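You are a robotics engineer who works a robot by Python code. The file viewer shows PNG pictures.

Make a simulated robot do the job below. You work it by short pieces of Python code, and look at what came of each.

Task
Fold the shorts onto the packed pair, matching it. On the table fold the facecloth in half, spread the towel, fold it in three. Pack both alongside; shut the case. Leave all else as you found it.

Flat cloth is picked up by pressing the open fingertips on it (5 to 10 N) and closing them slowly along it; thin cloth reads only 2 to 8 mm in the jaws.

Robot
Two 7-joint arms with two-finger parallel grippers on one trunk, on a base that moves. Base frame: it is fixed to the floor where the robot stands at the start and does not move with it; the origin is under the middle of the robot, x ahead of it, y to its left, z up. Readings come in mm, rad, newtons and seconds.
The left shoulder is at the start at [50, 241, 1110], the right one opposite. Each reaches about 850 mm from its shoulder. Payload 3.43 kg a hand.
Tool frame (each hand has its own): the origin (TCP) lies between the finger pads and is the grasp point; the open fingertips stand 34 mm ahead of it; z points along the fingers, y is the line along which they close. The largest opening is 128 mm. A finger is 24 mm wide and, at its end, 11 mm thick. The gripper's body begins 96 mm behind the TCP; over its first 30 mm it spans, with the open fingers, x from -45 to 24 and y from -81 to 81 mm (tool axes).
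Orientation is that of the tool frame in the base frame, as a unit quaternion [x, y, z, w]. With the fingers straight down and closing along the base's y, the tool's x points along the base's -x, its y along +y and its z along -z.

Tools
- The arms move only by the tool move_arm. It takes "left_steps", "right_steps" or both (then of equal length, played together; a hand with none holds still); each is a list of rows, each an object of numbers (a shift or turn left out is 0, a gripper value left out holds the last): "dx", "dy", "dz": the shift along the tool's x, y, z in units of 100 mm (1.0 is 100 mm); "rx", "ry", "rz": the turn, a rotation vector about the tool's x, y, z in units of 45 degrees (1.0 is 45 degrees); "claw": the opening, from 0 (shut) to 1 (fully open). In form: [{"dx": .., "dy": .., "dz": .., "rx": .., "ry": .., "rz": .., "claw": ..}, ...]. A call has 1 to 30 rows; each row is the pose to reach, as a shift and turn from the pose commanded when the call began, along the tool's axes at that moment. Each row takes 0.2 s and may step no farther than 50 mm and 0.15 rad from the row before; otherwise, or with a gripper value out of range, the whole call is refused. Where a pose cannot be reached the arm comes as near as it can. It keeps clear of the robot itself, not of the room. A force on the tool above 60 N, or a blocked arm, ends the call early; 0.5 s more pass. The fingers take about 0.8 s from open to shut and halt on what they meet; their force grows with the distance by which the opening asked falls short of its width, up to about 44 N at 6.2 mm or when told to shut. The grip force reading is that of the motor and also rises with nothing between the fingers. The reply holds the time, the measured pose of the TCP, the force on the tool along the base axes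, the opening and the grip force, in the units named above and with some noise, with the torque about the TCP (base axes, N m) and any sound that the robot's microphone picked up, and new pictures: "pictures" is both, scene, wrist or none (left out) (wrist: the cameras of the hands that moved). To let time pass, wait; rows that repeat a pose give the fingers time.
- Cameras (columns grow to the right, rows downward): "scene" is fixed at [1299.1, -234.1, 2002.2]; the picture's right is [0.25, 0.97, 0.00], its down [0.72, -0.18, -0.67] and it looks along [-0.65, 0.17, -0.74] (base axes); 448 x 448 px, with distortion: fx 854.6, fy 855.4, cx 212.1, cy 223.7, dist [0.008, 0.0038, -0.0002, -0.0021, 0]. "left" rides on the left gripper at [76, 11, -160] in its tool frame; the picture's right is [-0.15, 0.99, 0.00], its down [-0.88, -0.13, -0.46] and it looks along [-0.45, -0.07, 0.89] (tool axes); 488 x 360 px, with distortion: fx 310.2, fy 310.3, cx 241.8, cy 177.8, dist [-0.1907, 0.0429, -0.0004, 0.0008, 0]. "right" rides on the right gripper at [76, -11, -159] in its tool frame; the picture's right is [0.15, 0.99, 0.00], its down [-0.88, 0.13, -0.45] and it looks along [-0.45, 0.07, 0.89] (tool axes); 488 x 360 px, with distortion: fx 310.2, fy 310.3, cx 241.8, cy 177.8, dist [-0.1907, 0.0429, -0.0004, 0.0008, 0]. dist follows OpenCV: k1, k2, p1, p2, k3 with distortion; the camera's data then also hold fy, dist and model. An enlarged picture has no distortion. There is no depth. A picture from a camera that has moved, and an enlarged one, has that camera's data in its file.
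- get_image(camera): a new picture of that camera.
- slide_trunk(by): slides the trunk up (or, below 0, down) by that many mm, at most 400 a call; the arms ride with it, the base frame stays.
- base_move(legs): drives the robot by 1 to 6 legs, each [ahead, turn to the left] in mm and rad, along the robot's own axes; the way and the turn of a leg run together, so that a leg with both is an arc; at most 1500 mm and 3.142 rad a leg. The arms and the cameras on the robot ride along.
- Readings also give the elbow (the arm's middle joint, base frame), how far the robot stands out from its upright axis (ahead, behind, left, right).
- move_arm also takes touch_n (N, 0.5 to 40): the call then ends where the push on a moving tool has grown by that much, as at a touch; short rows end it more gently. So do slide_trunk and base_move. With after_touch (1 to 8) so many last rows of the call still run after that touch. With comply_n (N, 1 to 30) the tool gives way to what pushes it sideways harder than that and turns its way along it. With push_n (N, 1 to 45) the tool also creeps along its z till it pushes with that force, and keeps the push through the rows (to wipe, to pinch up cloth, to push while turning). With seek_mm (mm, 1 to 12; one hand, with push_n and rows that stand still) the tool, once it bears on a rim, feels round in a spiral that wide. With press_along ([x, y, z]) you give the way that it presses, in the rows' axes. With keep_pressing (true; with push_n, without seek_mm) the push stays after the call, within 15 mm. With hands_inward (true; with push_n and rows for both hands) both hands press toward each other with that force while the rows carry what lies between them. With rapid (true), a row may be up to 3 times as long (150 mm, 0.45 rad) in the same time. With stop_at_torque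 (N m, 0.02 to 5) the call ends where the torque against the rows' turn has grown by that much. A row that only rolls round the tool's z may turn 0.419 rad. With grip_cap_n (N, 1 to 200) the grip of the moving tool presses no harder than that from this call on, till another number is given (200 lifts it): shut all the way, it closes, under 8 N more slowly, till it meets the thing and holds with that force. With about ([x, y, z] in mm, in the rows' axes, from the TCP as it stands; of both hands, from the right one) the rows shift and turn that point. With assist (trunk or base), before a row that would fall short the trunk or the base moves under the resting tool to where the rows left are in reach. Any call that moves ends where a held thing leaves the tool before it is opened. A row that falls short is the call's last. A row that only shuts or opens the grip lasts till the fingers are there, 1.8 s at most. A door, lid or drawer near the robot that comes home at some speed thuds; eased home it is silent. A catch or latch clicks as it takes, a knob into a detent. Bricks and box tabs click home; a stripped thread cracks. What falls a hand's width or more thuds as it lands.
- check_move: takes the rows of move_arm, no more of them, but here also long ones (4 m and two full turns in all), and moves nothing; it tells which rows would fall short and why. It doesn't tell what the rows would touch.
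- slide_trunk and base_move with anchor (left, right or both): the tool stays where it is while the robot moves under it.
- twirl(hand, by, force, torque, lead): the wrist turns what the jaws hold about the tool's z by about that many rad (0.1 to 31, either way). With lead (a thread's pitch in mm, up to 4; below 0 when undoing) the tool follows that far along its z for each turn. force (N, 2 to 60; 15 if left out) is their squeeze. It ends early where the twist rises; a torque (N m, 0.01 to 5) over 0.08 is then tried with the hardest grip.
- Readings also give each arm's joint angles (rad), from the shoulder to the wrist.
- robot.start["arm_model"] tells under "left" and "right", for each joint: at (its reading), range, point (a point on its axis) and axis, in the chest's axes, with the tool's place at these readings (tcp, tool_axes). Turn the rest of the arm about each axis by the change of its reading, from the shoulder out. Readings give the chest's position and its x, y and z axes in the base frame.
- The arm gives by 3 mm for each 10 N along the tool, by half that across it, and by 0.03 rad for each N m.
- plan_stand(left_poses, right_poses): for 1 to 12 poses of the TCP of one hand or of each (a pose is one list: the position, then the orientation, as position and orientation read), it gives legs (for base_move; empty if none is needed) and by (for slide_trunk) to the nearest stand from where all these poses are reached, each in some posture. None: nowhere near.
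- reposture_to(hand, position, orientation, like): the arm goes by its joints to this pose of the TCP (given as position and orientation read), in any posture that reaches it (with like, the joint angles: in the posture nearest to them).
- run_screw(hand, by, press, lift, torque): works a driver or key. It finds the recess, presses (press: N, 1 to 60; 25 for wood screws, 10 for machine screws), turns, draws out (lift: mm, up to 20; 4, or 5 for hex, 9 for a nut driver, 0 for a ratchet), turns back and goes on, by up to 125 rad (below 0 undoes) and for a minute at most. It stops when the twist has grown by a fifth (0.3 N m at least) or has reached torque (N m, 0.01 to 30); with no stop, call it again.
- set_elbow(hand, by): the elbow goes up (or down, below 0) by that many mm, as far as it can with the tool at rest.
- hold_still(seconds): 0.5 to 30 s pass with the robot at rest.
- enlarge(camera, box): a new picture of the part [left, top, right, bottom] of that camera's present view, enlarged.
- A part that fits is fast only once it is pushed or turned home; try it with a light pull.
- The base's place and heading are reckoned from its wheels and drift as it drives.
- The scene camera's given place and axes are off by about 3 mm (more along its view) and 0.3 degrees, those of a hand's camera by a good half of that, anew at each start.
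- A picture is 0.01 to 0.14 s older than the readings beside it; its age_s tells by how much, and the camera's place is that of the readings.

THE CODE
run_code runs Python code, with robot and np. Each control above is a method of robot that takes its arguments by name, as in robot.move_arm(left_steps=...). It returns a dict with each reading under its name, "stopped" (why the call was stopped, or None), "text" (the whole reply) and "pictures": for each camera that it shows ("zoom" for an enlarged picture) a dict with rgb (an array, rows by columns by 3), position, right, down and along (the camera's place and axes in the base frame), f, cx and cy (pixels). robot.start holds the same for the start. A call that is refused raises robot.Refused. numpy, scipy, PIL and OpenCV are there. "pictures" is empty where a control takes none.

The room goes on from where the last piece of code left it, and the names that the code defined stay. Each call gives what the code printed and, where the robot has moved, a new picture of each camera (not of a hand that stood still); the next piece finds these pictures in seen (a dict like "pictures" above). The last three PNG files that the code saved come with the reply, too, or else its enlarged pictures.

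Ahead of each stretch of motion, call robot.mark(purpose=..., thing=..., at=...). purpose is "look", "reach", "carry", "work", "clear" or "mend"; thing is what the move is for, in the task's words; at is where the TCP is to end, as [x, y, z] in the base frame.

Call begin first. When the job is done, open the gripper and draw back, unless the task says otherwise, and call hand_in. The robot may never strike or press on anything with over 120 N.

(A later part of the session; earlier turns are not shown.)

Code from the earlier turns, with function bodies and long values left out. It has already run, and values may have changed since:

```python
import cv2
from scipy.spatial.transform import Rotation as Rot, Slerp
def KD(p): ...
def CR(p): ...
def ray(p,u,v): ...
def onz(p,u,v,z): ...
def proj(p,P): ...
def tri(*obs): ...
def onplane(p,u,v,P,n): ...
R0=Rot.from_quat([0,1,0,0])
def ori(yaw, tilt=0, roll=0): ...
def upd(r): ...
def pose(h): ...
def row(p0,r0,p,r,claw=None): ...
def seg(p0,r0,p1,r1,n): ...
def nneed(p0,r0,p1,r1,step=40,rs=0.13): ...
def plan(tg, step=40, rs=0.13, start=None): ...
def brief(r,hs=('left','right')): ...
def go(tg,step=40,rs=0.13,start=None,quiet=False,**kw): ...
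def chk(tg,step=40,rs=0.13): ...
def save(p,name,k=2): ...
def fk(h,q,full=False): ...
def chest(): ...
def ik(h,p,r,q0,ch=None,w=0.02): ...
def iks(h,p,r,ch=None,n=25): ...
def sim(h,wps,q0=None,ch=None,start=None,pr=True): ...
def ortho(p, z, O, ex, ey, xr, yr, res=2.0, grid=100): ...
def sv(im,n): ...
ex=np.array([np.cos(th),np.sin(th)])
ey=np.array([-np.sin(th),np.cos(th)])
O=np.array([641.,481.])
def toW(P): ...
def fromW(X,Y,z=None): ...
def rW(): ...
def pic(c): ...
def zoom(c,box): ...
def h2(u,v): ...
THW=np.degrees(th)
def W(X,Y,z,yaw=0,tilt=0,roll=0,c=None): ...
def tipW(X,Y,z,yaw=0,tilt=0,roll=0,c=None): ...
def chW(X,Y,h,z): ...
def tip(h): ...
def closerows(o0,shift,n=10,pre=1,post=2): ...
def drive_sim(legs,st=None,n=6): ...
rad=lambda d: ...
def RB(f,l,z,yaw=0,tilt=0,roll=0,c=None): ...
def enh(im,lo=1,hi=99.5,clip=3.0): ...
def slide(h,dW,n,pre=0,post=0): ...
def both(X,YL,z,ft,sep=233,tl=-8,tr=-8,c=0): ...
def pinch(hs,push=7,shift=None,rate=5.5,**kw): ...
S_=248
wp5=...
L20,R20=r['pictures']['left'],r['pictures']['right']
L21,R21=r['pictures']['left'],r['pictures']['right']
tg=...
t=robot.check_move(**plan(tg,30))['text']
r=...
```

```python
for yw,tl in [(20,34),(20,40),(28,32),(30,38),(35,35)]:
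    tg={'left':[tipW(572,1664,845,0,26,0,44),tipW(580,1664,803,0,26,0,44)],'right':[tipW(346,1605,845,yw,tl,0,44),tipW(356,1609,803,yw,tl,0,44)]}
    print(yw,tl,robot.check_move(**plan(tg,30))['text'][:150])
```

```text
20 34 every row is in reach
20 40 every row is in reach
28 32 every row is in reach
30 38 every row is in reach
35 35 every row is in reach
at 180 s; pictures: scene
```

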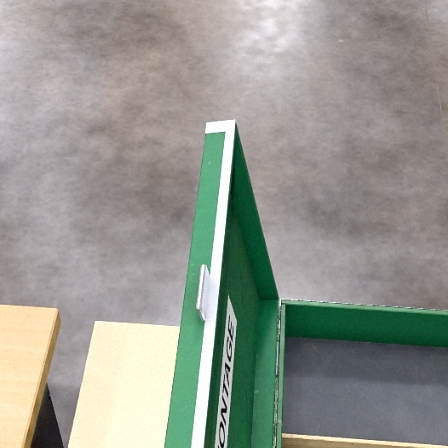

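```python
tg={'left':[tipW(572,1664,845,0,26,0,44),tipW(577,1664,812,0,26,0,44)],'right':[tipW(344,1604,845,24,34,0,44),tipW(350,1607,813,24,34,0,44)]}
r=go(tg,step=30);print(tip('left'),tip('right'))
r=upd(robot.move_arm(left_steps=[{}]*6,right_steps=[{}]*6,push_n=7,pictures='wrist'));brief(r);print(tip('left'),tip('right'))
```

```text
t 181.0 stopped: None
  left [2042.8, -577.5, 841.4] F [0.9, 0.7, 0.1] open 44.0 grip 0.0 q [1.499, 0.621, -1.778, 0.923, -1.791, 0.993, -2.363] elb [2304.0, -297.0, 1121.0]
  right [2053.1, -339.0, 840.4] F [0.3, -0.8, -2.9] open 44.0 grip 0.2 q [1.403, -0.253, -1.738, 1.14, -2.103, 0.944, -2.318] elb [1856.0, 23.0, 1091.0]
  left joints allow a turn about the tool's z of [0.524, -5.411]
  right joints allow a turn about the tool's z of [2.269, -0.698]
  trunk travel left (down, up) [-313.0, 88.0]
  robot x, y, heading [2183.1, 198.4, -2.249]
  stands out [730.0, 280.0, 470.0, 300.0]
  chest position [2180.8, 200.2, 1143.9]
[ 576.79 1664.38  810.83] [ 349.85 1606.37  812.27]
t 182.5 stopped: None
  left [2041.5, -580.3, 839.2] F [1.4, 3.0, 5.2] open 44.0 grip 0.1 q [1.487, 0.606, -1.773, 0.888, -1.784, 0.981, -2.379] elb [2299.0, -296.0, 1118.0]
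  right [2054.4, -343.9, 837.5] F [-0.3, 2.0, 6.8] open 44.2 grip 0.3 q [1.393, -0.278, -1.744, 1.096, -2.105, 0.932, -2.334] elb [1863.0, 21.0, 1089.0]
  left joints allow a turn about the tool's z of [0.524, -5.411]
  right joints allow a turn about the tool's z of [1.92, -0.698]
  trunk travel left (down, up) [-313.0, 88.0]
  robot x, y, heading [2183.1, 198.4, -2.249]
  stands out [730.0, 280.0, 460.0, 300.0]
  chest position [2181.1, 201.9, 1144.0]
[ 580.04 1663.99  808.72] [ 354.36 1609.02  809.5 ]
at 182 s; pictures: scene, right, left
```

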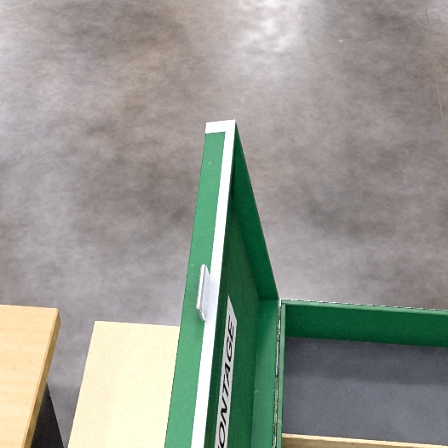

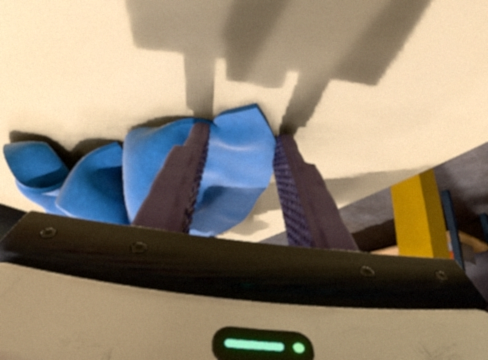

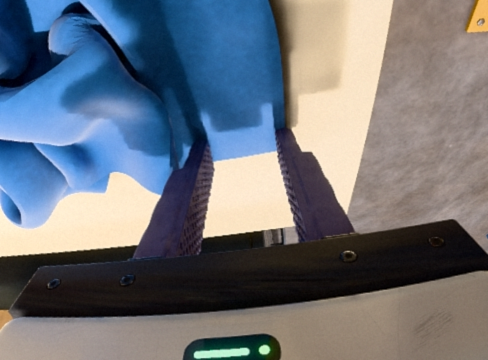

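```python
robot.mark(purpose='work',thing='towel: spread it',at=list(tipW(50,1680,815,60,0)[0]))
r=pinch(['left','right'])
save(zoom('left',[110,40,380,240]),'a',2);save(zoom('right',[110,40,380,240]),'b',2)
```

```text
None [('left', 3.7, 43.9, array([ 581.6, 1662.8,  808.5])), ('right', 4.2, 44.6, array([ 358. , 1608. ,  809.6]))]
at 188 s; pictures: scene, right, left, a.png, b.png
```

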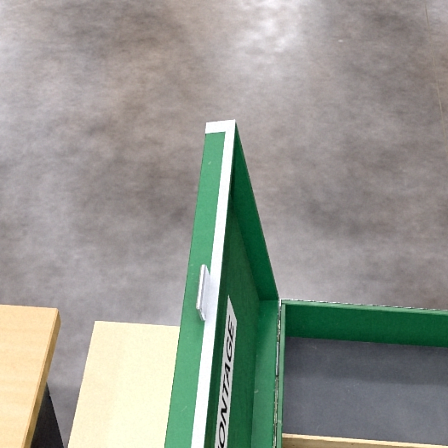

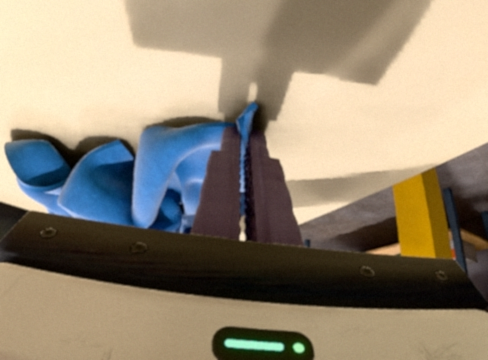

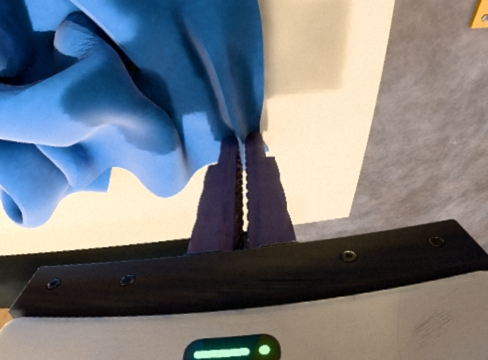

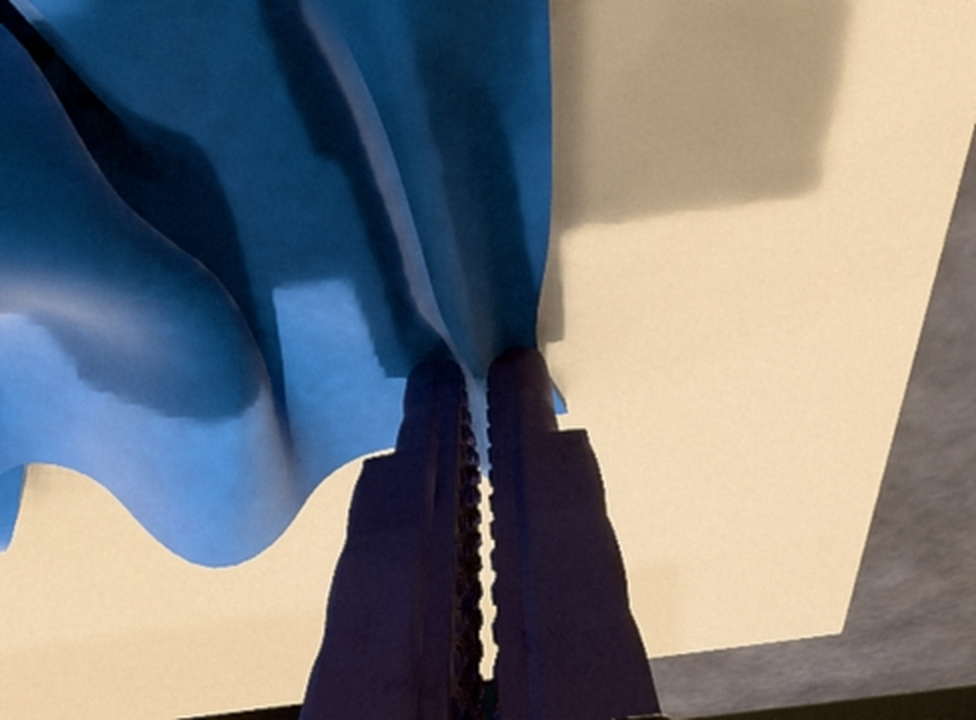

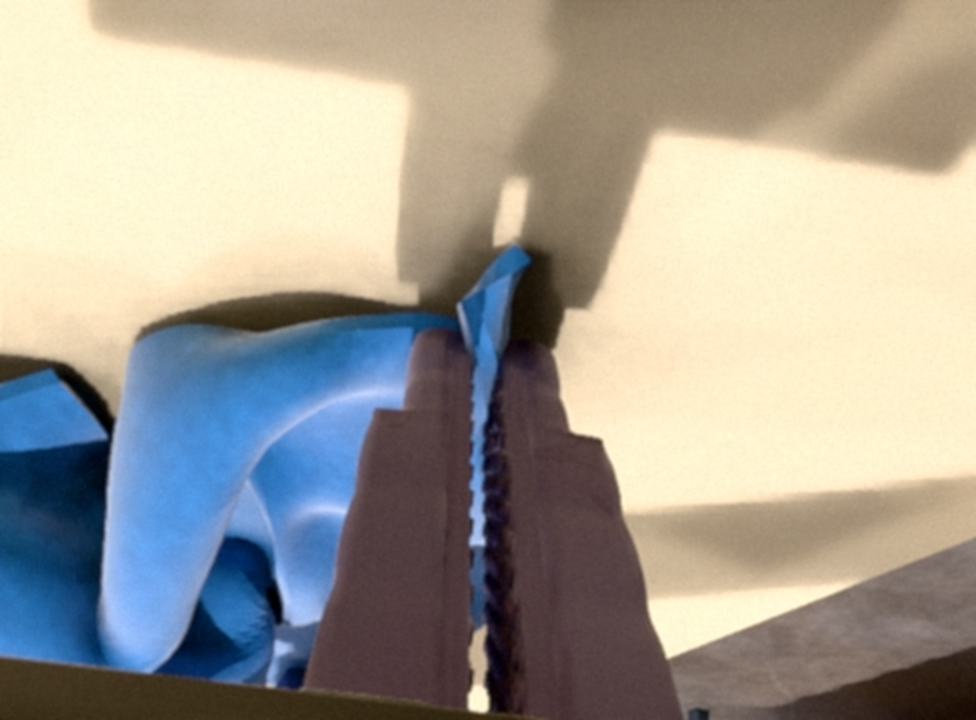

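```python
def oriF(psi,ft,h=0): return Rot.from_euler('z',THW+h,degrees=True)*Rot.from_euler('y',-ft,degrees=True)*Rot.from_euler('z',psi,degrees=True)*R0
def tipF(X,Y,z,psi,ft,c=None):
    r=oriF(psi,ft);return (fromW(X,Y,z)-r.apply([0,0,34]),r,c)
tg={'left':[tipW(565,1668,880,3,25,0,0),tipF(470,1680,1000,25,22,0)],'right':[tipW(350,1590,880,24,30,0,0),tipF(320,1505,1000,25,22,0)]}
t=robot.check_move(**plan(tg,30))['text'];print(t)
if 'every row' in t:
    r=go(tg,step=25);print(tip('left'),tip('right'))
    r=upd(robot.base_move(legs=[[0,rad(20.3)]],anchor='both'));brief(r);print(rW(),tip('left'),tip('right'))
    r=upd(robot.slide_trunk(by=80));print(r['chest position'],r['stopped'])
    tg={'left':[tipF(410,1680,1200,55,30,0),tipF(380,1680,1320,70,35,0)],'right':[tipF(350,1450,1200,30,30,0),tipF(380,1442,1320,30,35,0)]}
    for h in tg: sim(h,tg[h])
    chk(tg,30)
```

```text
every row is in reach
t 190.3 stopped: None
  left [2090.5, -483.6, 1026.1] F [-0.1, 0.7, -0.7] open 3.7 grip 44.3 q [1.855, 0.895, -1.67, 1.48, -1.716, 1.487, -1.777] elb [2393.0, -290.0, 1201.0]
  right [1972.2, -289.3, 1024.4] F [1.9, -0.7, -3.6] open 4.1 grip 44.1 q [1.789, -0.152, -1.517, 1.166, -1.676, 1.464, -2.601] elb [1829.0, 38.0, 1211.0]
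  left joints allow a turn about the tool's z of [1.222, -4.712]
  right joints allow a turn about the tool's z of [5.76, -0.349]
  trunk travel left (down, up) [-313.0, 88.0]
  robot x, y, heading [2183.2, 198.4, -2.249]
  stands out [620.0, 280.0, 530.0, 300.0]
  chest position [2180.7, 199.9, 1143.8]
[ 470.38 1680.16  994.53] [ 322.78 1506.6   992.61]
t 194.5 stopped: None
  left [2089.7, -484.0, 1025.6] F [1.2, 0.1, -0.6] open 3.7 grip 43.9 q [1.787, 0.25, -1.628, 0.93, -1.642, 1.403, -2.012] elb [2355.0, -224.0, 1205.0]
  right [1971.9, -289.1, 1024.3] F [0.2, -0.9, -1.9] open 4.1 grip 43.3 q [1.799, 0.339, -1.534, 1.6, -1.7, 1.566, -2.318] elb [1765.0, -22.0, 1209.0]
  trunk travel left (down, up) [-312.0, 89.0]
  robot x, y, heading [2182.6, 202.0, -1.886]
  stands out [710.0, 280.0, 360.0, 380.0]
  chest position [2180.9, 200.0, 1141.1]
[-221.87 1550.85    0.34] [ 470.9  1679.49  993.99] [ 322.74 1506.01  992.53]
[2180.6, 199.8, 1221.4] None
   left [2111. -422. 1229.] [ 2.    0.43 -1.55  1.33 -1.65  1.53 -1.28] err 0.0 0.0
   left [2121. -391. 1348.] [ 2.19  0.39 -1.47  1.24 -1.59  1.67 -1.07] err 0.0 0.0
   right [1912. -293. 1229.] [ 1.98  0.45 -1.44  1.57 -1.67  1.65 -2.56] err 0.0 0.0
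   right [1895. -316. 1348.] [ 2.15  0.33 -1.39  1.21 -1.66  1.72 -2.79] err 0.0 0.0
every row is in reach
at 196 s; pictures: scene, right, left
```

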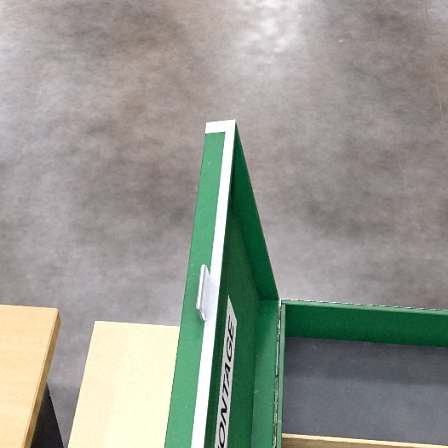

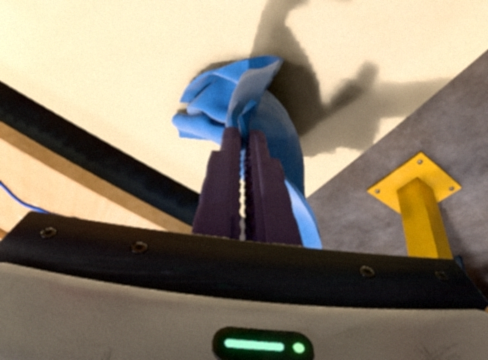

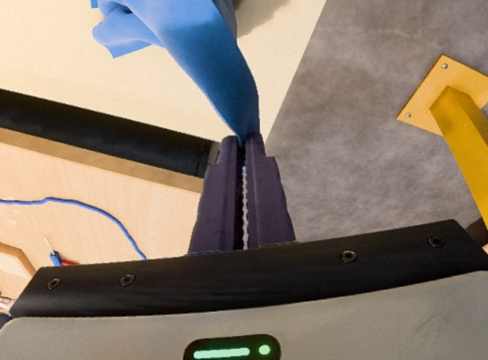

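```python
tg={'left':[tipF(410,1680,1200,55,24,0),tipF(360,1682,1325,72,24,0)],'right':[tipF(345,1452,1200,28,24,0),tipF(360,1442,1325,28,24,0)]}
t=robot.check_move(**plan(tg,25))['text'];print(t)
if 'every row' in t:
    r=go(tg,step=25,pictures='wrist');print(tip('left'),tip('right'))
    L22,R22=r['pictures']['left'],r['pictures']['right'];save(L22,'a');save(R22,'b')
```

```text
every row is in reach
t 199.8 stopped: None
  left [2127.9, -377.6, 1357.4] F [0.4, 1.1, -0.3] open 3.7 grip 44.4 q [2.217, 0.279, -1.459, 0.977, -1.484, 1.833, -1.161] elb [2382.0, -172.0, 1406.0]
  right [1900.5, -302.0, 1356.9] F [1.8, 0.2, -3.8] open 4.1 grip 43.8 q [2.182, 0.215, -1.377, 0.942, -1.559, 1.871, -2.878] elb [1813.0, 6.0, 1401.0]
  left joints allow a turn about the tool's z of [1.745, -4.189]
  right joints allow a turn about the tool's z of [5.76, 0.0]
  trunk travel left (down, up) [-392.0, 9.0]
  robot x, y, heading [2182.6, 202.0, -1.886]
  stands out [590.0, 280.0, 370.0, 360.0]
  chest position [2180.7, 200.0, 1221.5]
[ 359.26 1681.85 1326.37] [ 359.32 1442.11 1325.88]
at 200 s; pictures: scene, right, left, a.png, b.png
```

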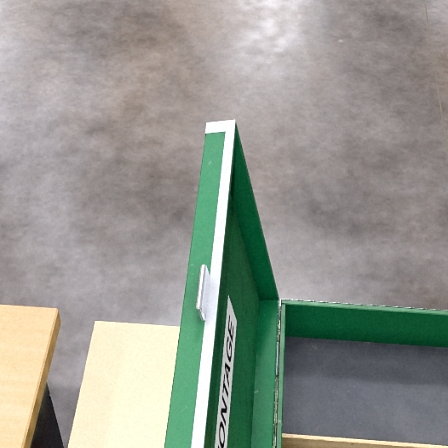

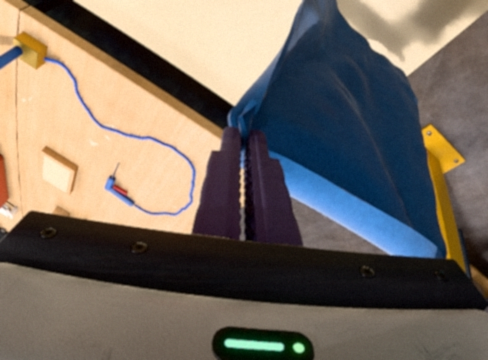

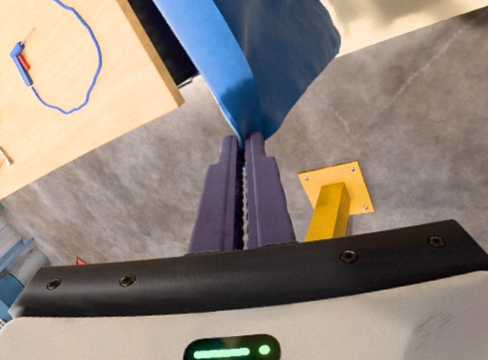

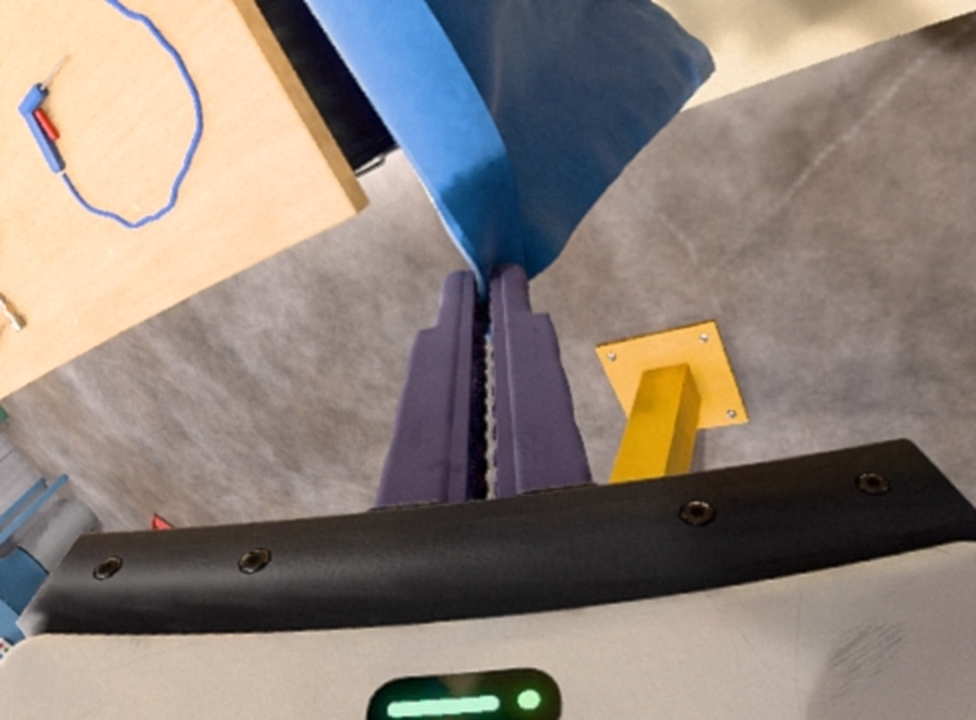

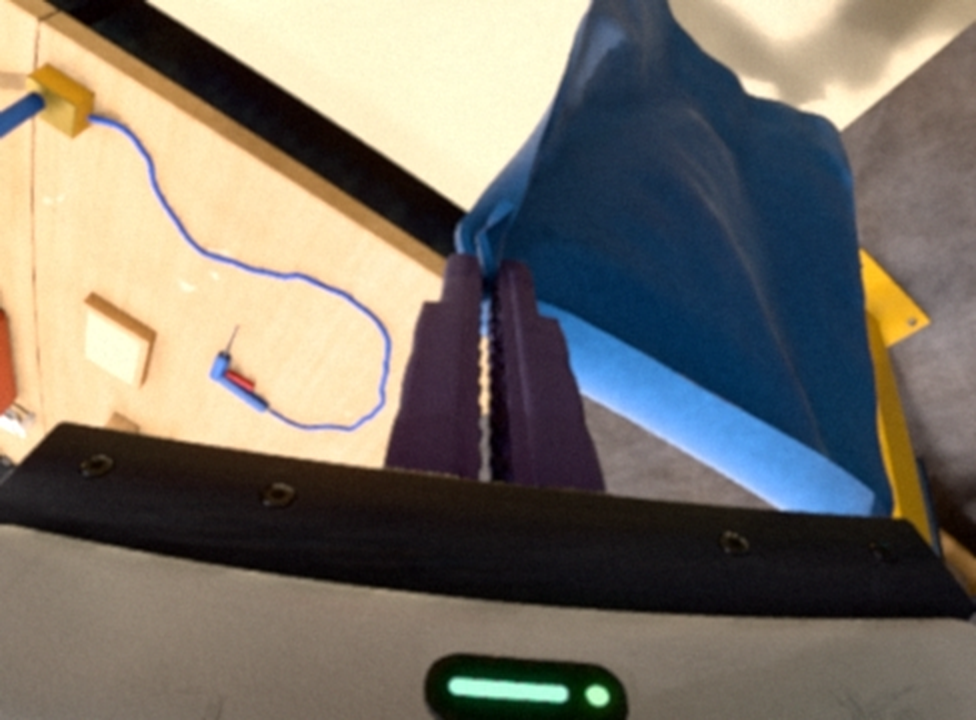

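```python
for uv in[(417,60),(424,78),(410,56)]:
    X,e=tri((L22,357,33),(R22,*uv));print(toW(X).round(),e)
Za=zoom('left',[250,0,400,110]);Zb=zoom('right',[270,0,440,125])
sv(cv2.resize(enh(Za['rgb']),None,fx=2,fy=2),'a');sv(cv2.resize(enh(Zb['rgb']),None,fx=2,fy=2),'b')
for zz in(800,840,880,920): print(zz,toW(onz(L22,357,33,zz)).round(),toW(onz(R22,417,60,zz)).round())
```

```text
[ 325. 1719.  823.] [1.5 1.5]
[ 316. 1701.  935.] [2.67 2.67]
[ 335. 1727.  768.] [2.08 2.08]
800 [ 329. 1722.  800.] [ 327. 1730.  800.]
840 [ 324. 1716.  840.] [ 321. 1710.  840.]
880 [ 320. 1710.  880.] [ 315. 1691.  880.]
920 [ 315. 1703.  920.] [ 308. 1671.  920.]
at 204 s; pictures: a.png, b.png
```

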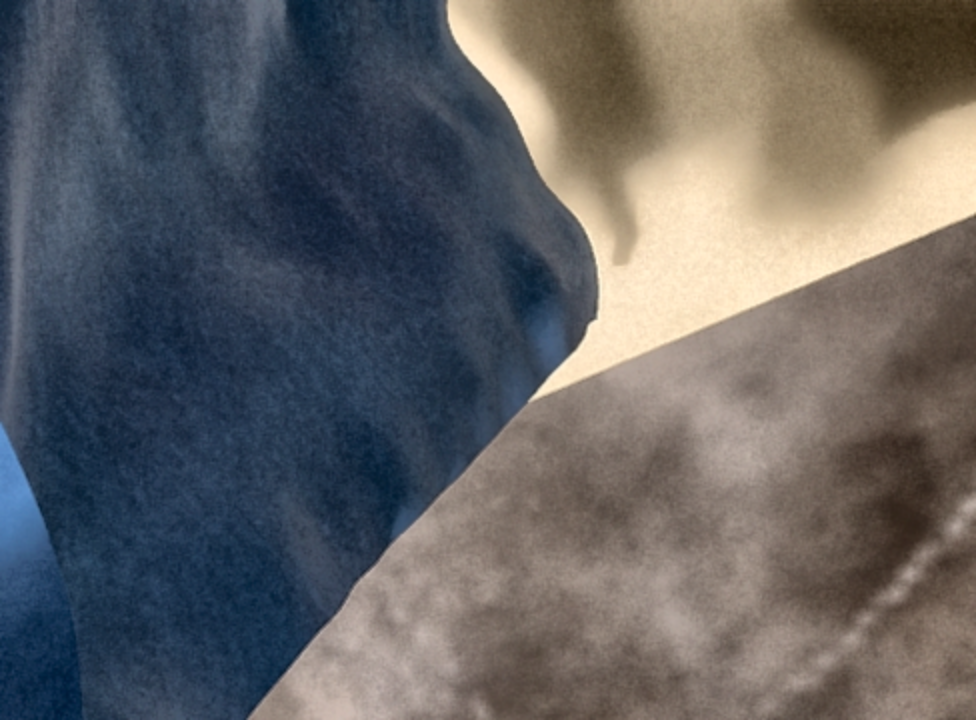

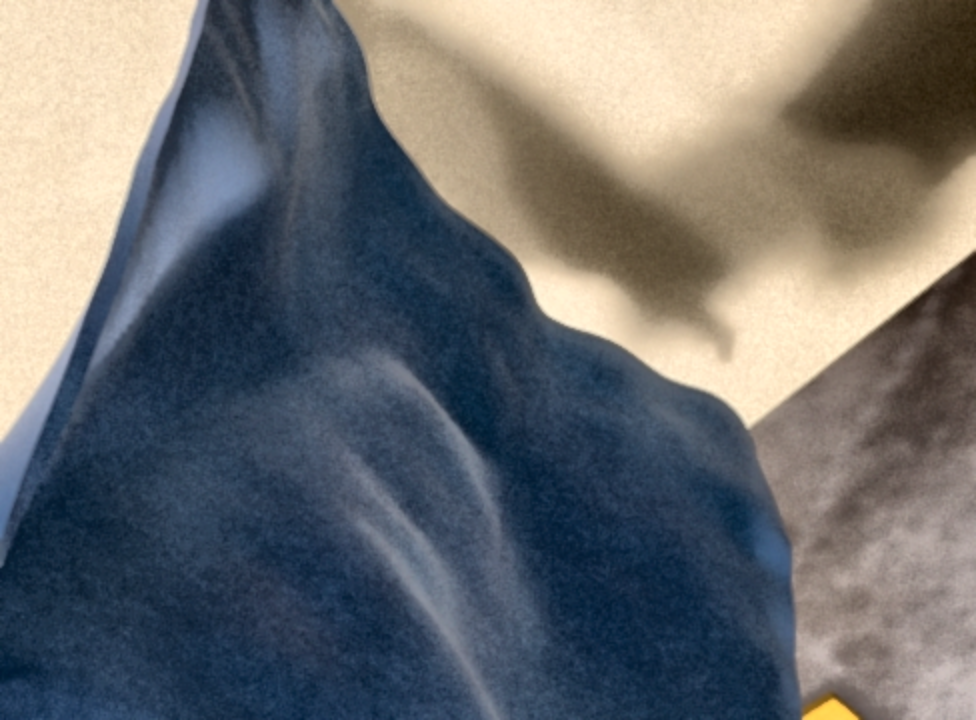

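```python
def pairF(X,z,ft,sep=248,Yc=1562,pl=72,pr=25,c=0): return tipF(X,Yc+sep/2,z,pl,ft,c),tipF(X,Yc-sep/2,z,pr,ft,c)
def two(ws): return {'left':[w[0] for w in ws],'right':[w[1] for w in ws]}
wa=[pairF(470,1325,42,244,pr=20),pairF(552,1312,52,pr=15)]
wb=[pairF(535,1280,48,pr=17),pairF(400,1155,30,pr=24),pairF(280,1040,20,pr=30)]
wc=[pairF(160,925,12,pr=35),pairF(85,855,6,pr=38),pairF(48,822,4,pr=38)]
tg=two(wa+wb+wc)
for h in tg: sim(h,tg[h])
t=robot.check_move(**plan(tg,50))['text'];print(t)
if 'every row' in t:
    r=go(two(wa),step=16);print(tip('left'),tip('right'))
    r=go(two(wb),step=20,pictures='wrist');print(tip('left'),tip('right'))
    L23,R23=r['pictures']['left'],r['pictures']['right'];save(L23,'a');save(R23,'b')
    sv(np.hstack([enh(ortho(p,804,O,ex,ey,(0,700),(1300,1800),1,50)) for p in(L23,R23)]),'c')
```

```text
left [2098. -475. 1350.] [ 2.13  0.27 -1.52  0.95 -1.7   1.48 -1.21] err 0.0 0.0
   left [2075. -550. 1333.] [ 2.04  0.2  -1.57  0.77 -1.82  1.21 -1.26] err 0.0 0.0
   left [2080. -535. 1303.] [ 2.02  0.25 -1.58  0.89 -1.81  1.25 -1.21] err 0.0 0.0
   left [2120. -415. 1184.] [ 1.96  0.5  -1.61  1.48 -1.68  1.46 -0.9 ] err 0.0 0.0
   left [2156. -306. 1072.] [ 1.86  0.66 -1.67  1.93 -1.67  1.46 -0.61] err 0.0 0.0
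   left [2193. -196.  958.] [ 1.68  0.71 -1.81  2.27 -1.83  1.39 -0.31] err 0.0 0.0
   left [2215. -128.  889.] [ 1.51  0.69 -1.93  2.36 -1.99  1.35 -0.15] err 0.0 0.0
   left [2226.  -94.  856.] [ 1.42  0.67 -1.99  2.39 -2.12  1.34 -0.06] err 0.0 0.0
   right [1866. -398. 1350.] [ 2.1   0.21 -1.44  0.91 -1.78  1.52 -2.8 ] err 0.0 0.0
   right [1840. -471. 1333.] [ 2.01  0.14 -1.49  0.74 -1.9   1.24 -2.77] err 0.0 0.0
   right [1845. -457. 1303.] [ 1.98  0.19 -1.5   0.85 -1.89  1.29 -2.75] err 0.0 0.0
   right [1885. -336. 1184.] [ 1.91  0.44 -1.53  1.45 -1.73  1.52 -2.55] err 0.0 0.0
   right [1921. -228. 1072.] [ 1.79  0.59 -1.59  1.91 -1.71  1.52 -2.34] err 0.0 0.0
   right [1957. -118.  958.] [ 1.61  0.64 -1.73  2.23 -1.84  1.46 -2.13] err 0.0 0.0
   right [1980.  -50.  889.] [ 1.45  0.62 -1.85  2.33 -1.99  1.41 -2.03] err 0.0 0.0
   right [1991.  -16.  856.] [ 1.36  0.59 -1.92  2.36 -2.11  1.4  -1.95] err 0.0 0.0
every row is in reach
t 206.6 stopped: None
  left [2074.2, -548.6, 1332.2] F [-0.1, 0.2, -0.9] open 3.7 grip 43.8 q [2.032, 0.195, -1.557, 0.777, -1.831, 1.21, -1.264] elb [2347.0, -197.0, 1359.0]
  right [1839.9, -471.4, 1331.8] F [-1.1, 0.6, -6.6] open 4.1 grip 43.8 q [2.009, 0.136, -1.489, 0.726, -1.895, 1.241, -2.787] elb [1827.0, -31.0, 1354.0]
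  left joints allow a turn about the tool's z of [1.745, -4.363]
  right joints allow a turn about the tool's z of [5.934, -0.175]
  trunk travel left (down, up) [-392.0, 9.0]
  robot x, y, heading [2182.6, 202.1, -1.886]
  stands out [780.0, 280.0, 340.0, 330.0]
  chest position [2180.7, 200.3, 1221.5]
[ 551.34 1684.86 1311.24] [ 551.92 1438.38 1310.68]
t 211.3 stopped: None
  left [2157.3, -306.6, 1072.2] F [-0.3, -0.3, -0.7] open 3.6 grip 43.9 q [1.841, 0.665, -1.653, 1.932, -1.674, 1.468, -0.616] elb [2483.0, -213.0, 1288.0]
  right [1923.6, -229.9, 1071.2] F [2.0, -1.0, -2.7] open 3.9 grip 44.4 q [1.77, 0.586, -1.573, 1.906, -1.723, 1.525, -2.33] elb [1706.0, 26.0, 1274.0]
  left joints allow a turn about the tool's z of [2.269, -3.665]
  right joints allow a turn about the tool's z of [5.411, -0.698]
  trunk travel left (down, up) [-392.0, 9.0]
  robot x, y, heading [2182.7, 202.0, -1.886]
  stands out [520.0, 280.0, 480.0, 450.0]
  chest position [2180.7, 200.0, 1221.1]
[ 280.37 1687.27 1040.26] [ 281.53 1441.6  1039.32]
at 212 s; pictures: scene, right, left, a.png, b.png, c.png
```

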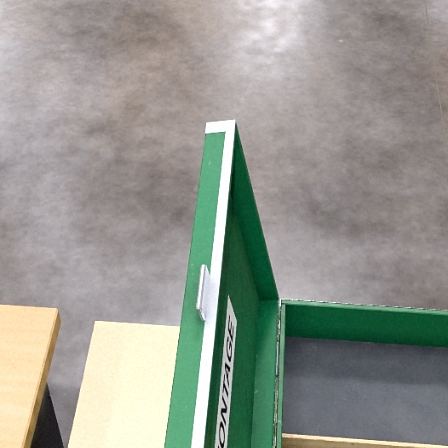

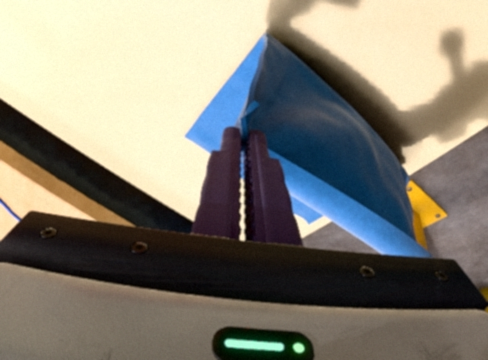

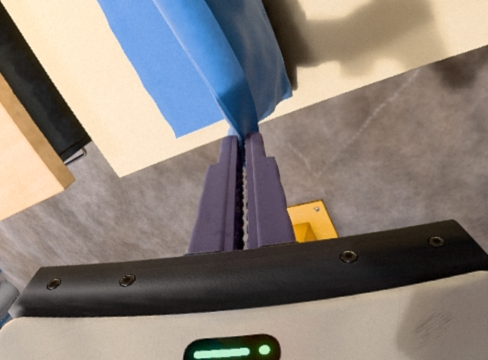

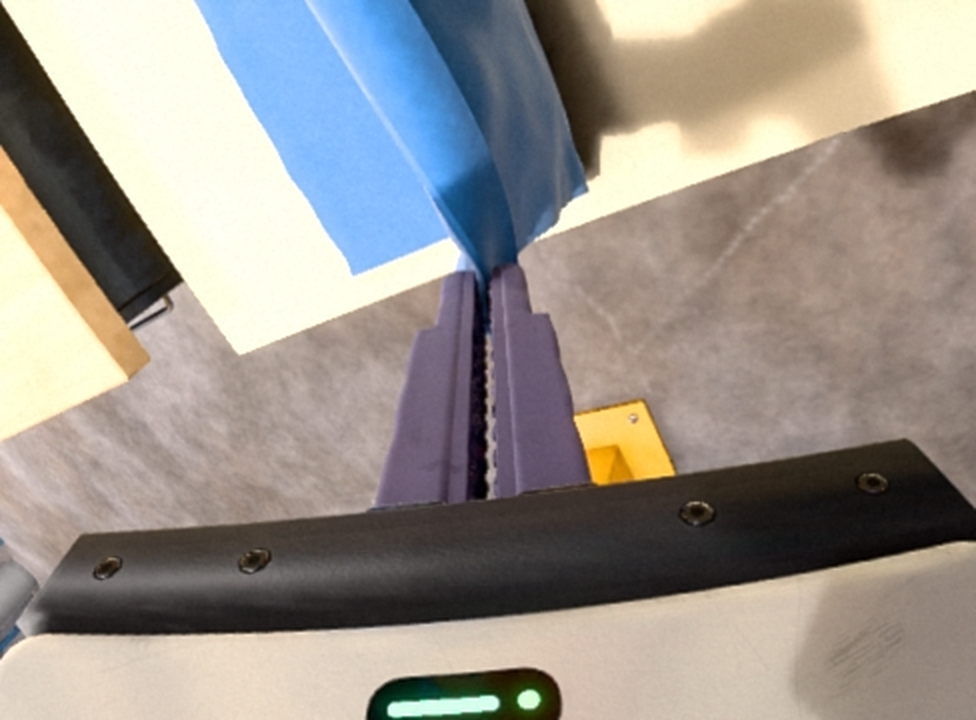

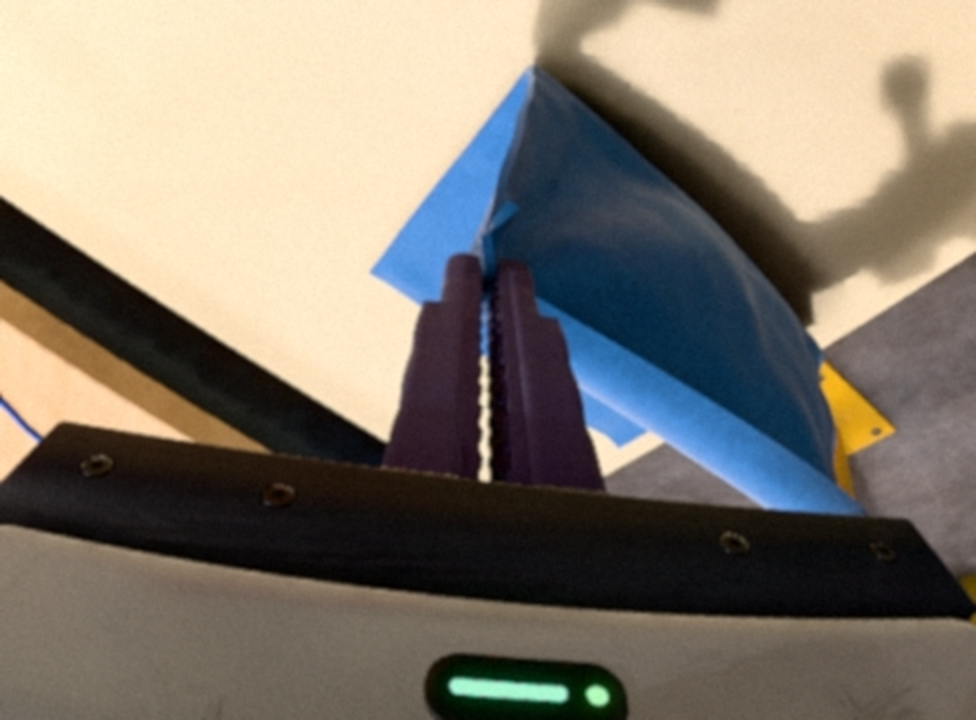

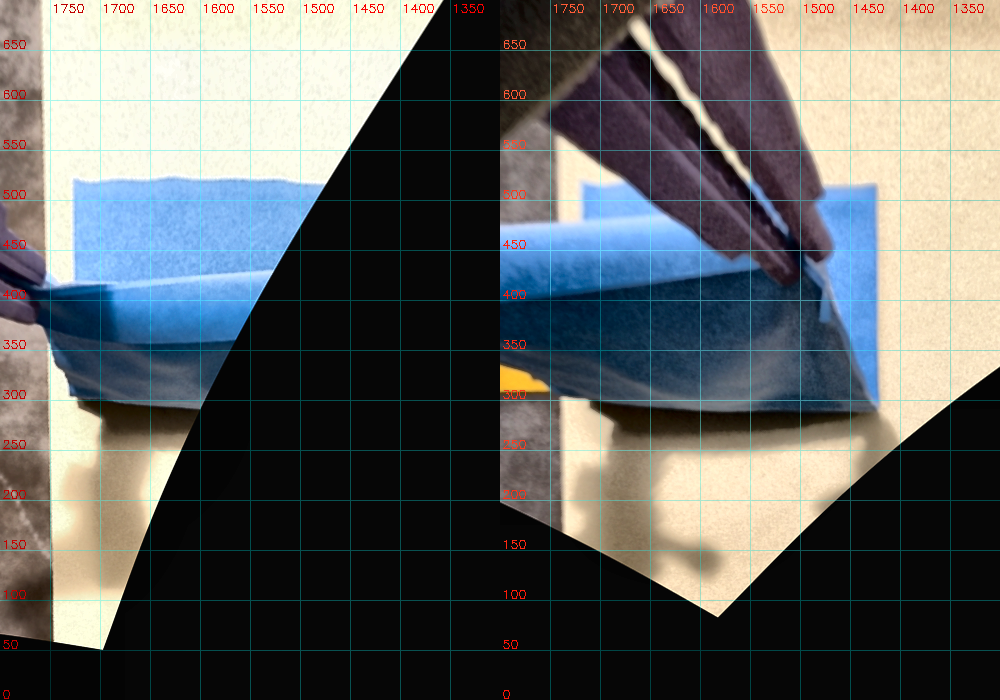

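```python
wc=[pairF(160,925,14,Yc=1566,pr=35),pairF(85,858,12,Yc=1568,pr=38),pairF(46,822,12,Yc=1568,pr=38)]
t=robot.check_move(**plan(two(wc),20))['text'];print(t)
if 'every row' in t:
    r=go(two(wc),step=20,pictures='wrist');print(tip('left'),tip('right'))
    L24,R24=r['pictures']['left'],r['pictures']['right'];save(L24,'a');save(R24,'b')
    sv(np.hstack([enh(ortho(p,804,O,ex,ey,(-50,600),(1300,1800),1,50)) for p in(L24,R24)]),'c')
```

```text
every row is in reach
t 216.7 stopped: None
  left [2234.3, -89.7, 855.7] F [-1.0, 0.0, -0.1] open 3.6 grip 44.3 q [1.375, 0.663, -2.056, 2.498, -2.358, 1.435, 0.086] elb [2484.0, -214.0, 1162.0]
  right [1998.9, -11.1, 856.3] F [0.8, -0.2, -1.9] open 3.9 grip 44.2 q [1.337, 0.522, -1.988, 2.438, -2.3, 1.491, -1.773] elb [1720.0, 16.0, 1149.0]
  left joints allow a turn about the tool's z of [0.349, -3.84]
  right joints allow a turn about the tool's z of [0.175, -1.92]
  trunk travel left (down, up) [-392.0, 9.0]
  robot x, y, heading [2182.6, 202.0, -1.886]
  stands out [390.0, 280.0, 490.0, 450.0]
  chest position [2180.7, 200.1, 1220.8]
[  45.7  1692.01  822.45] [  45.3  1443.76  823.02]
at 217 s; pictures: scene, right, left, a.png, b.png, c.png
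```

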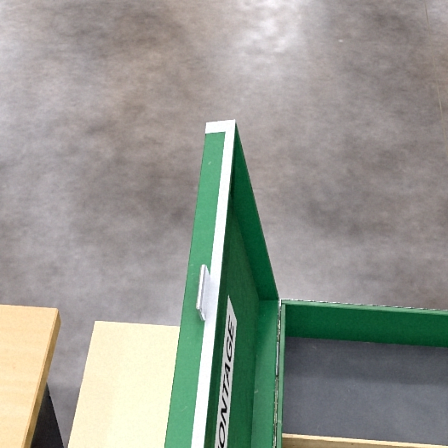

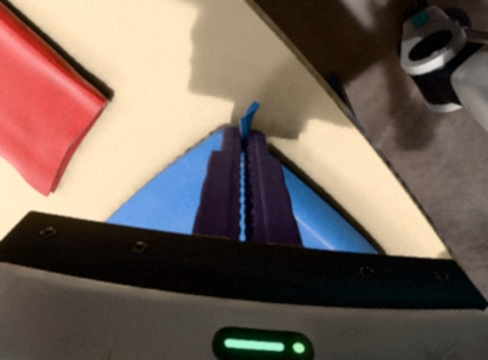

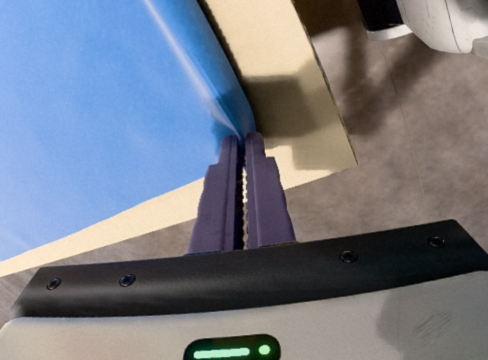

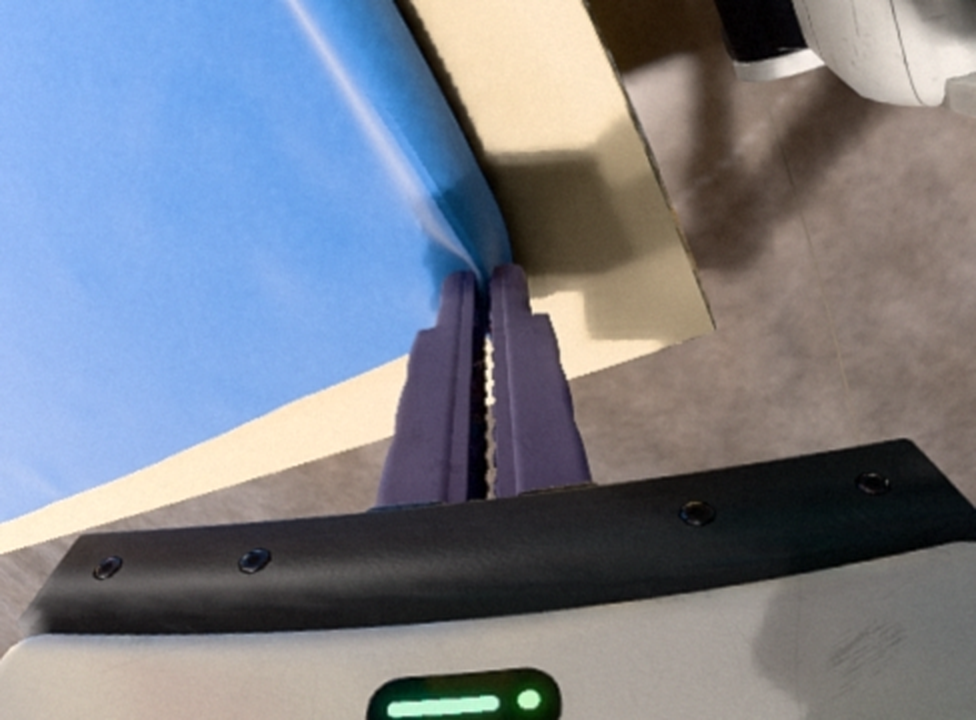

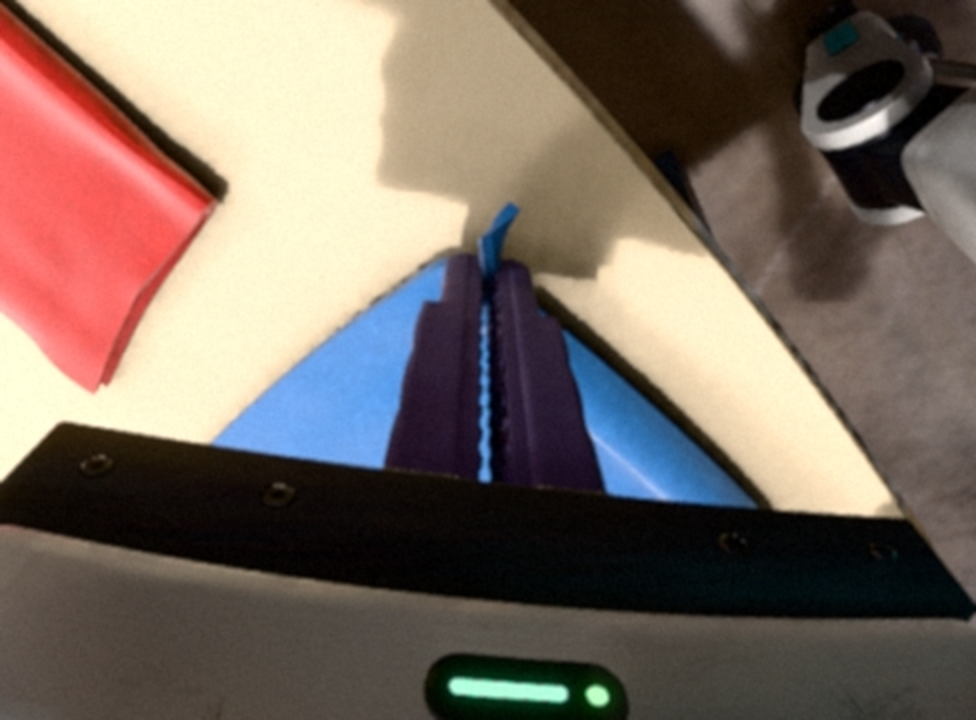

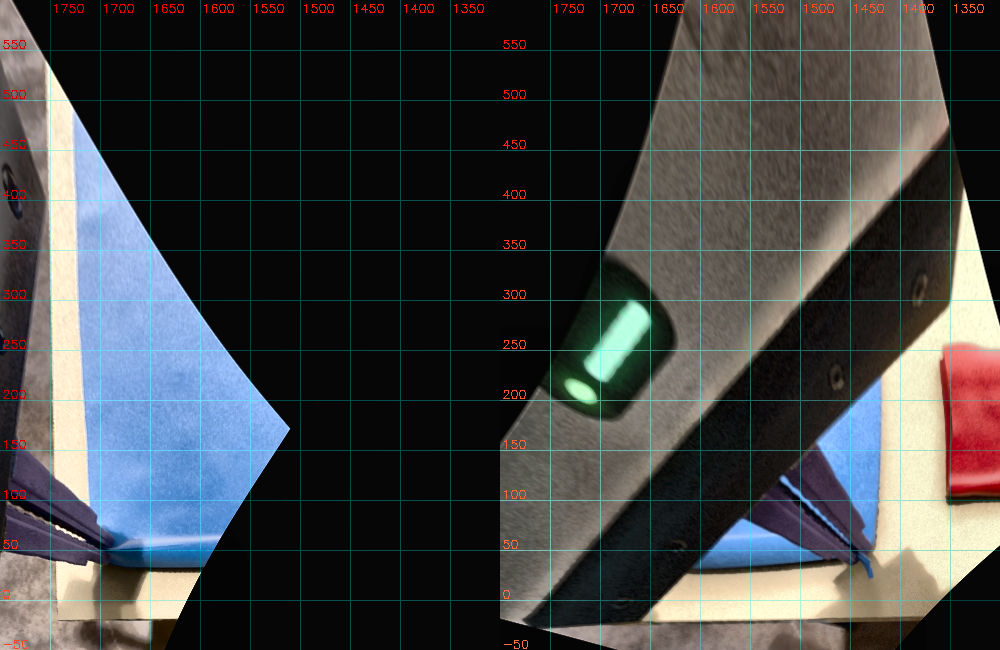

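```python
robot.mark(purpose='clear',thing='towel',at=list(pairF(60,900,4)[0][0]))
ws=[pairF(44,816,10,Yc=1568,pr=38,c=0),pairF(42,816,9,Yc=1568,pr=38,c=16),pairF(38,820,7,250,Yc=1568,pr=38,c=32),pairF(34,835,5,254,Yc=1568,pr=38,c=44),pairF(36,875,3,256,Yc=1568,pr=38,c=44)]
tg=two(ws);tg['left']+=[tipW(130,1690,1020,90,-8,0,44)];tg['right']+=[tipW(130,1450,1020,-90,-8,0,44)]
t=robot.check_move(**plan(tg,30,.14))['text'];print(t,len(plan(tg,30,.14)['left_steps']))
if 'every row' in t:
    r=go(tg,step=30,rs=.14,pictures='wrist');print(tip('left'),tip('right'))
    L25,R25=r['pictures']['left'],r['pictures']['right']
    sv(np.hstack([enh(ortho(p,804,O,ex,ey,(-50,600),(1300,1800),1,50)) for p in(L25,R25)]),'c')
```

```text
every row is in reach 23
t 221.7 stopped: None
  left [2208.1, -177.6, 1053.9] F [-0.1, 1.0, -1.6] open 43.5 grip 0.1 q [1.803, 0.859, -1.587, 2.19, -1.319, 1.482, -0.234] elb [2539.0, -193.0, 1271.0]
  right [1970.8, -98.1, 1053.7] F [0.7, -0.3, -0.8] open 43.5 grip 0.0 q [1.686, 0.73, -1.456, 2.161, -1.375, 1.539, -0.119] elb [1678.0, 58.0, 1251.0]
  left joints allow a turn about the tool's z of [2.793, -3.316]
  right joints allow a turn about the tool's z of [3.142, -2.793]
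  trunk travel left (down, up) [-392.0, 9.0]
  robot x, y, heading [2182.6, 202.0, -1.886]
  stands out [420.0, 280.0, 520.0, 490.0]
  chest position [2180.7, 200.1, 1220.7]
[ 130.22 1690.25 1020.22] [ 129.78 1449.49 1020.05]
at 222 s; pictures: scene, right, left, c.png
```

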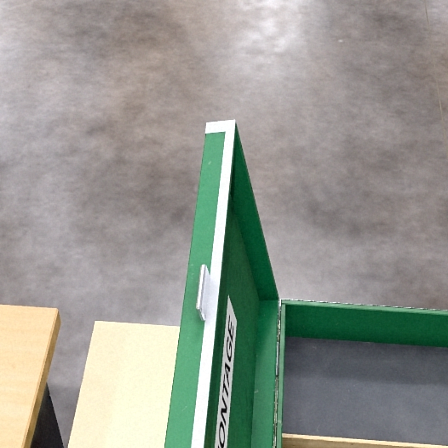

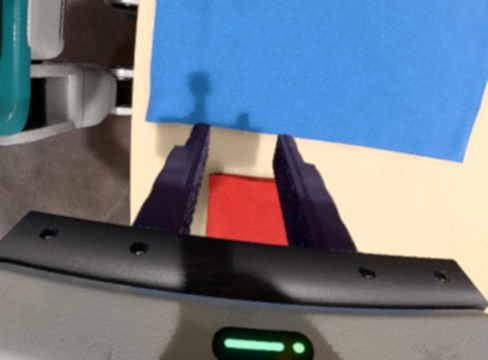

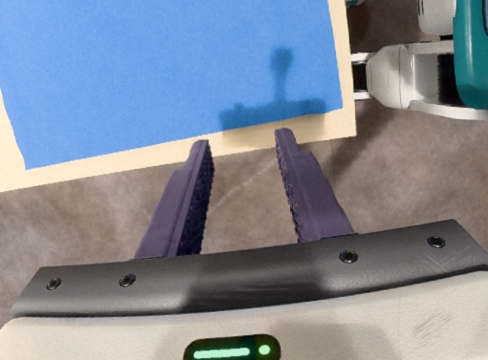

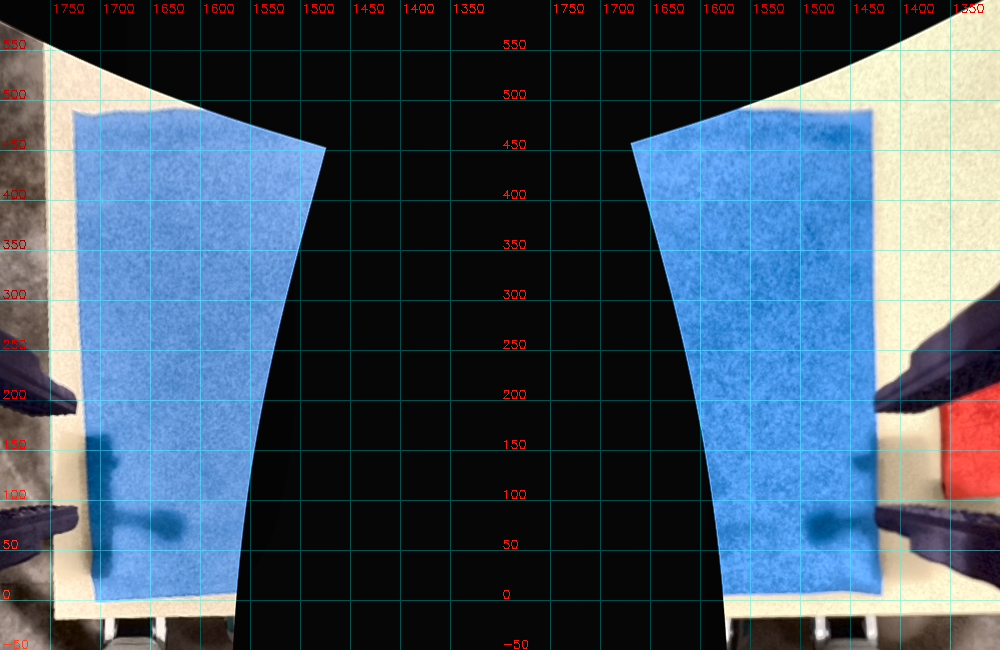

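```python
robot.mark(purpose='reach',thing='towel: near corners',at=list(tipW(26,1682,805,90,-8)[0]))
tg={'left':[tipW(30,1682,860,90,-8,0,40),tipW(25,1681,808,90,-8,0,40)],'right':[tipW(33,1444,860,-90,-8,0,40),tipW(30,1445,808,-90,-8,0,40)]}
t=robot.check_move(**plan(tg,35))['text'];print(t)
if 'every row' in t:
    r=go(tg,step=35);print(tip('left'),tip('right'))
    r=upd(robot.move_arm(left_steps=[{}]*6,right_steps=[{}]*6,push_n=7,pictures='wrist'));brief(r);print(tip('left'),tip('right'))
```

```text
every row is in reach
t 224.4 stopped: None
  left [2232.4, -75.0, 841.2] F [0.6, -0.2, -0.7] open 39.6 grip 0.3 q [1.337, 0.815, -1.997, 2.412, -2.155, 1.182, 0.136] elb [2529.0, -196.0, 1161.0]
  right [1996.6, -1.3, 841.9] F [1.9, -3.0, -2.6] open 39.4 grip 0.1 q [1.232, 0.742, -1.871, 2.377, -2.155, 1.274, 0.159] elb [1680.0, 75.0, 1136.0]
  left joints allow a turn about the tool's z of [3.491, -3.665]
  right joints allow a turn about the tool's z of [3.491, -3.665]
  trunk travel left (down, up) [-392.0, 9.0]
  robot x, y, heading [2182.6, 202.0, -1.886]
  stands out [350.0, 280.0, 520.0, 500.0]
  chest position [2180.7, 200.2, 1221.4]
[  25.17 1680.93  807.51] [  29.78 1443.01  808.2 ]
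t 225.8 stopped: None
  left [2231.8, -74.8, 838.8] F [2.0, 0.1, 6.0] open 39.4 grip 0.0 q [1.328, 0.81, -1.997, 2.407, -2.168, 1.183, 0.14] elb [2527.0, -197.0, 1159.0]
  right [1997.7, -1.7, 838.0] F [0.8, -1.8, 7.5] open 39.4 grip 0.0 q [1.222, 0.735, -1.874, 2.367, -2.169, 1.274, 0.162] elb [1681.0, 74.0, 1133.0]
  left joints allow a turn about the tool's z of [3.491, -3.665]
  right joints allow a turn about the tool's z of [3.665, -3.665]
  trunk travel left (down, up) [-392.0, 9.0]
  robot x, y, heading [2182.6, 202.0, -1.886]
  stands out [350.0, 280.0, 520.0, 500.0]
  chest position [2181.0, 200.8, 1221.4]
[  25.37 1680.33  805.11] [  29.96 1444.13  804.29]
at 226 s; pictures: scene, right, left
```

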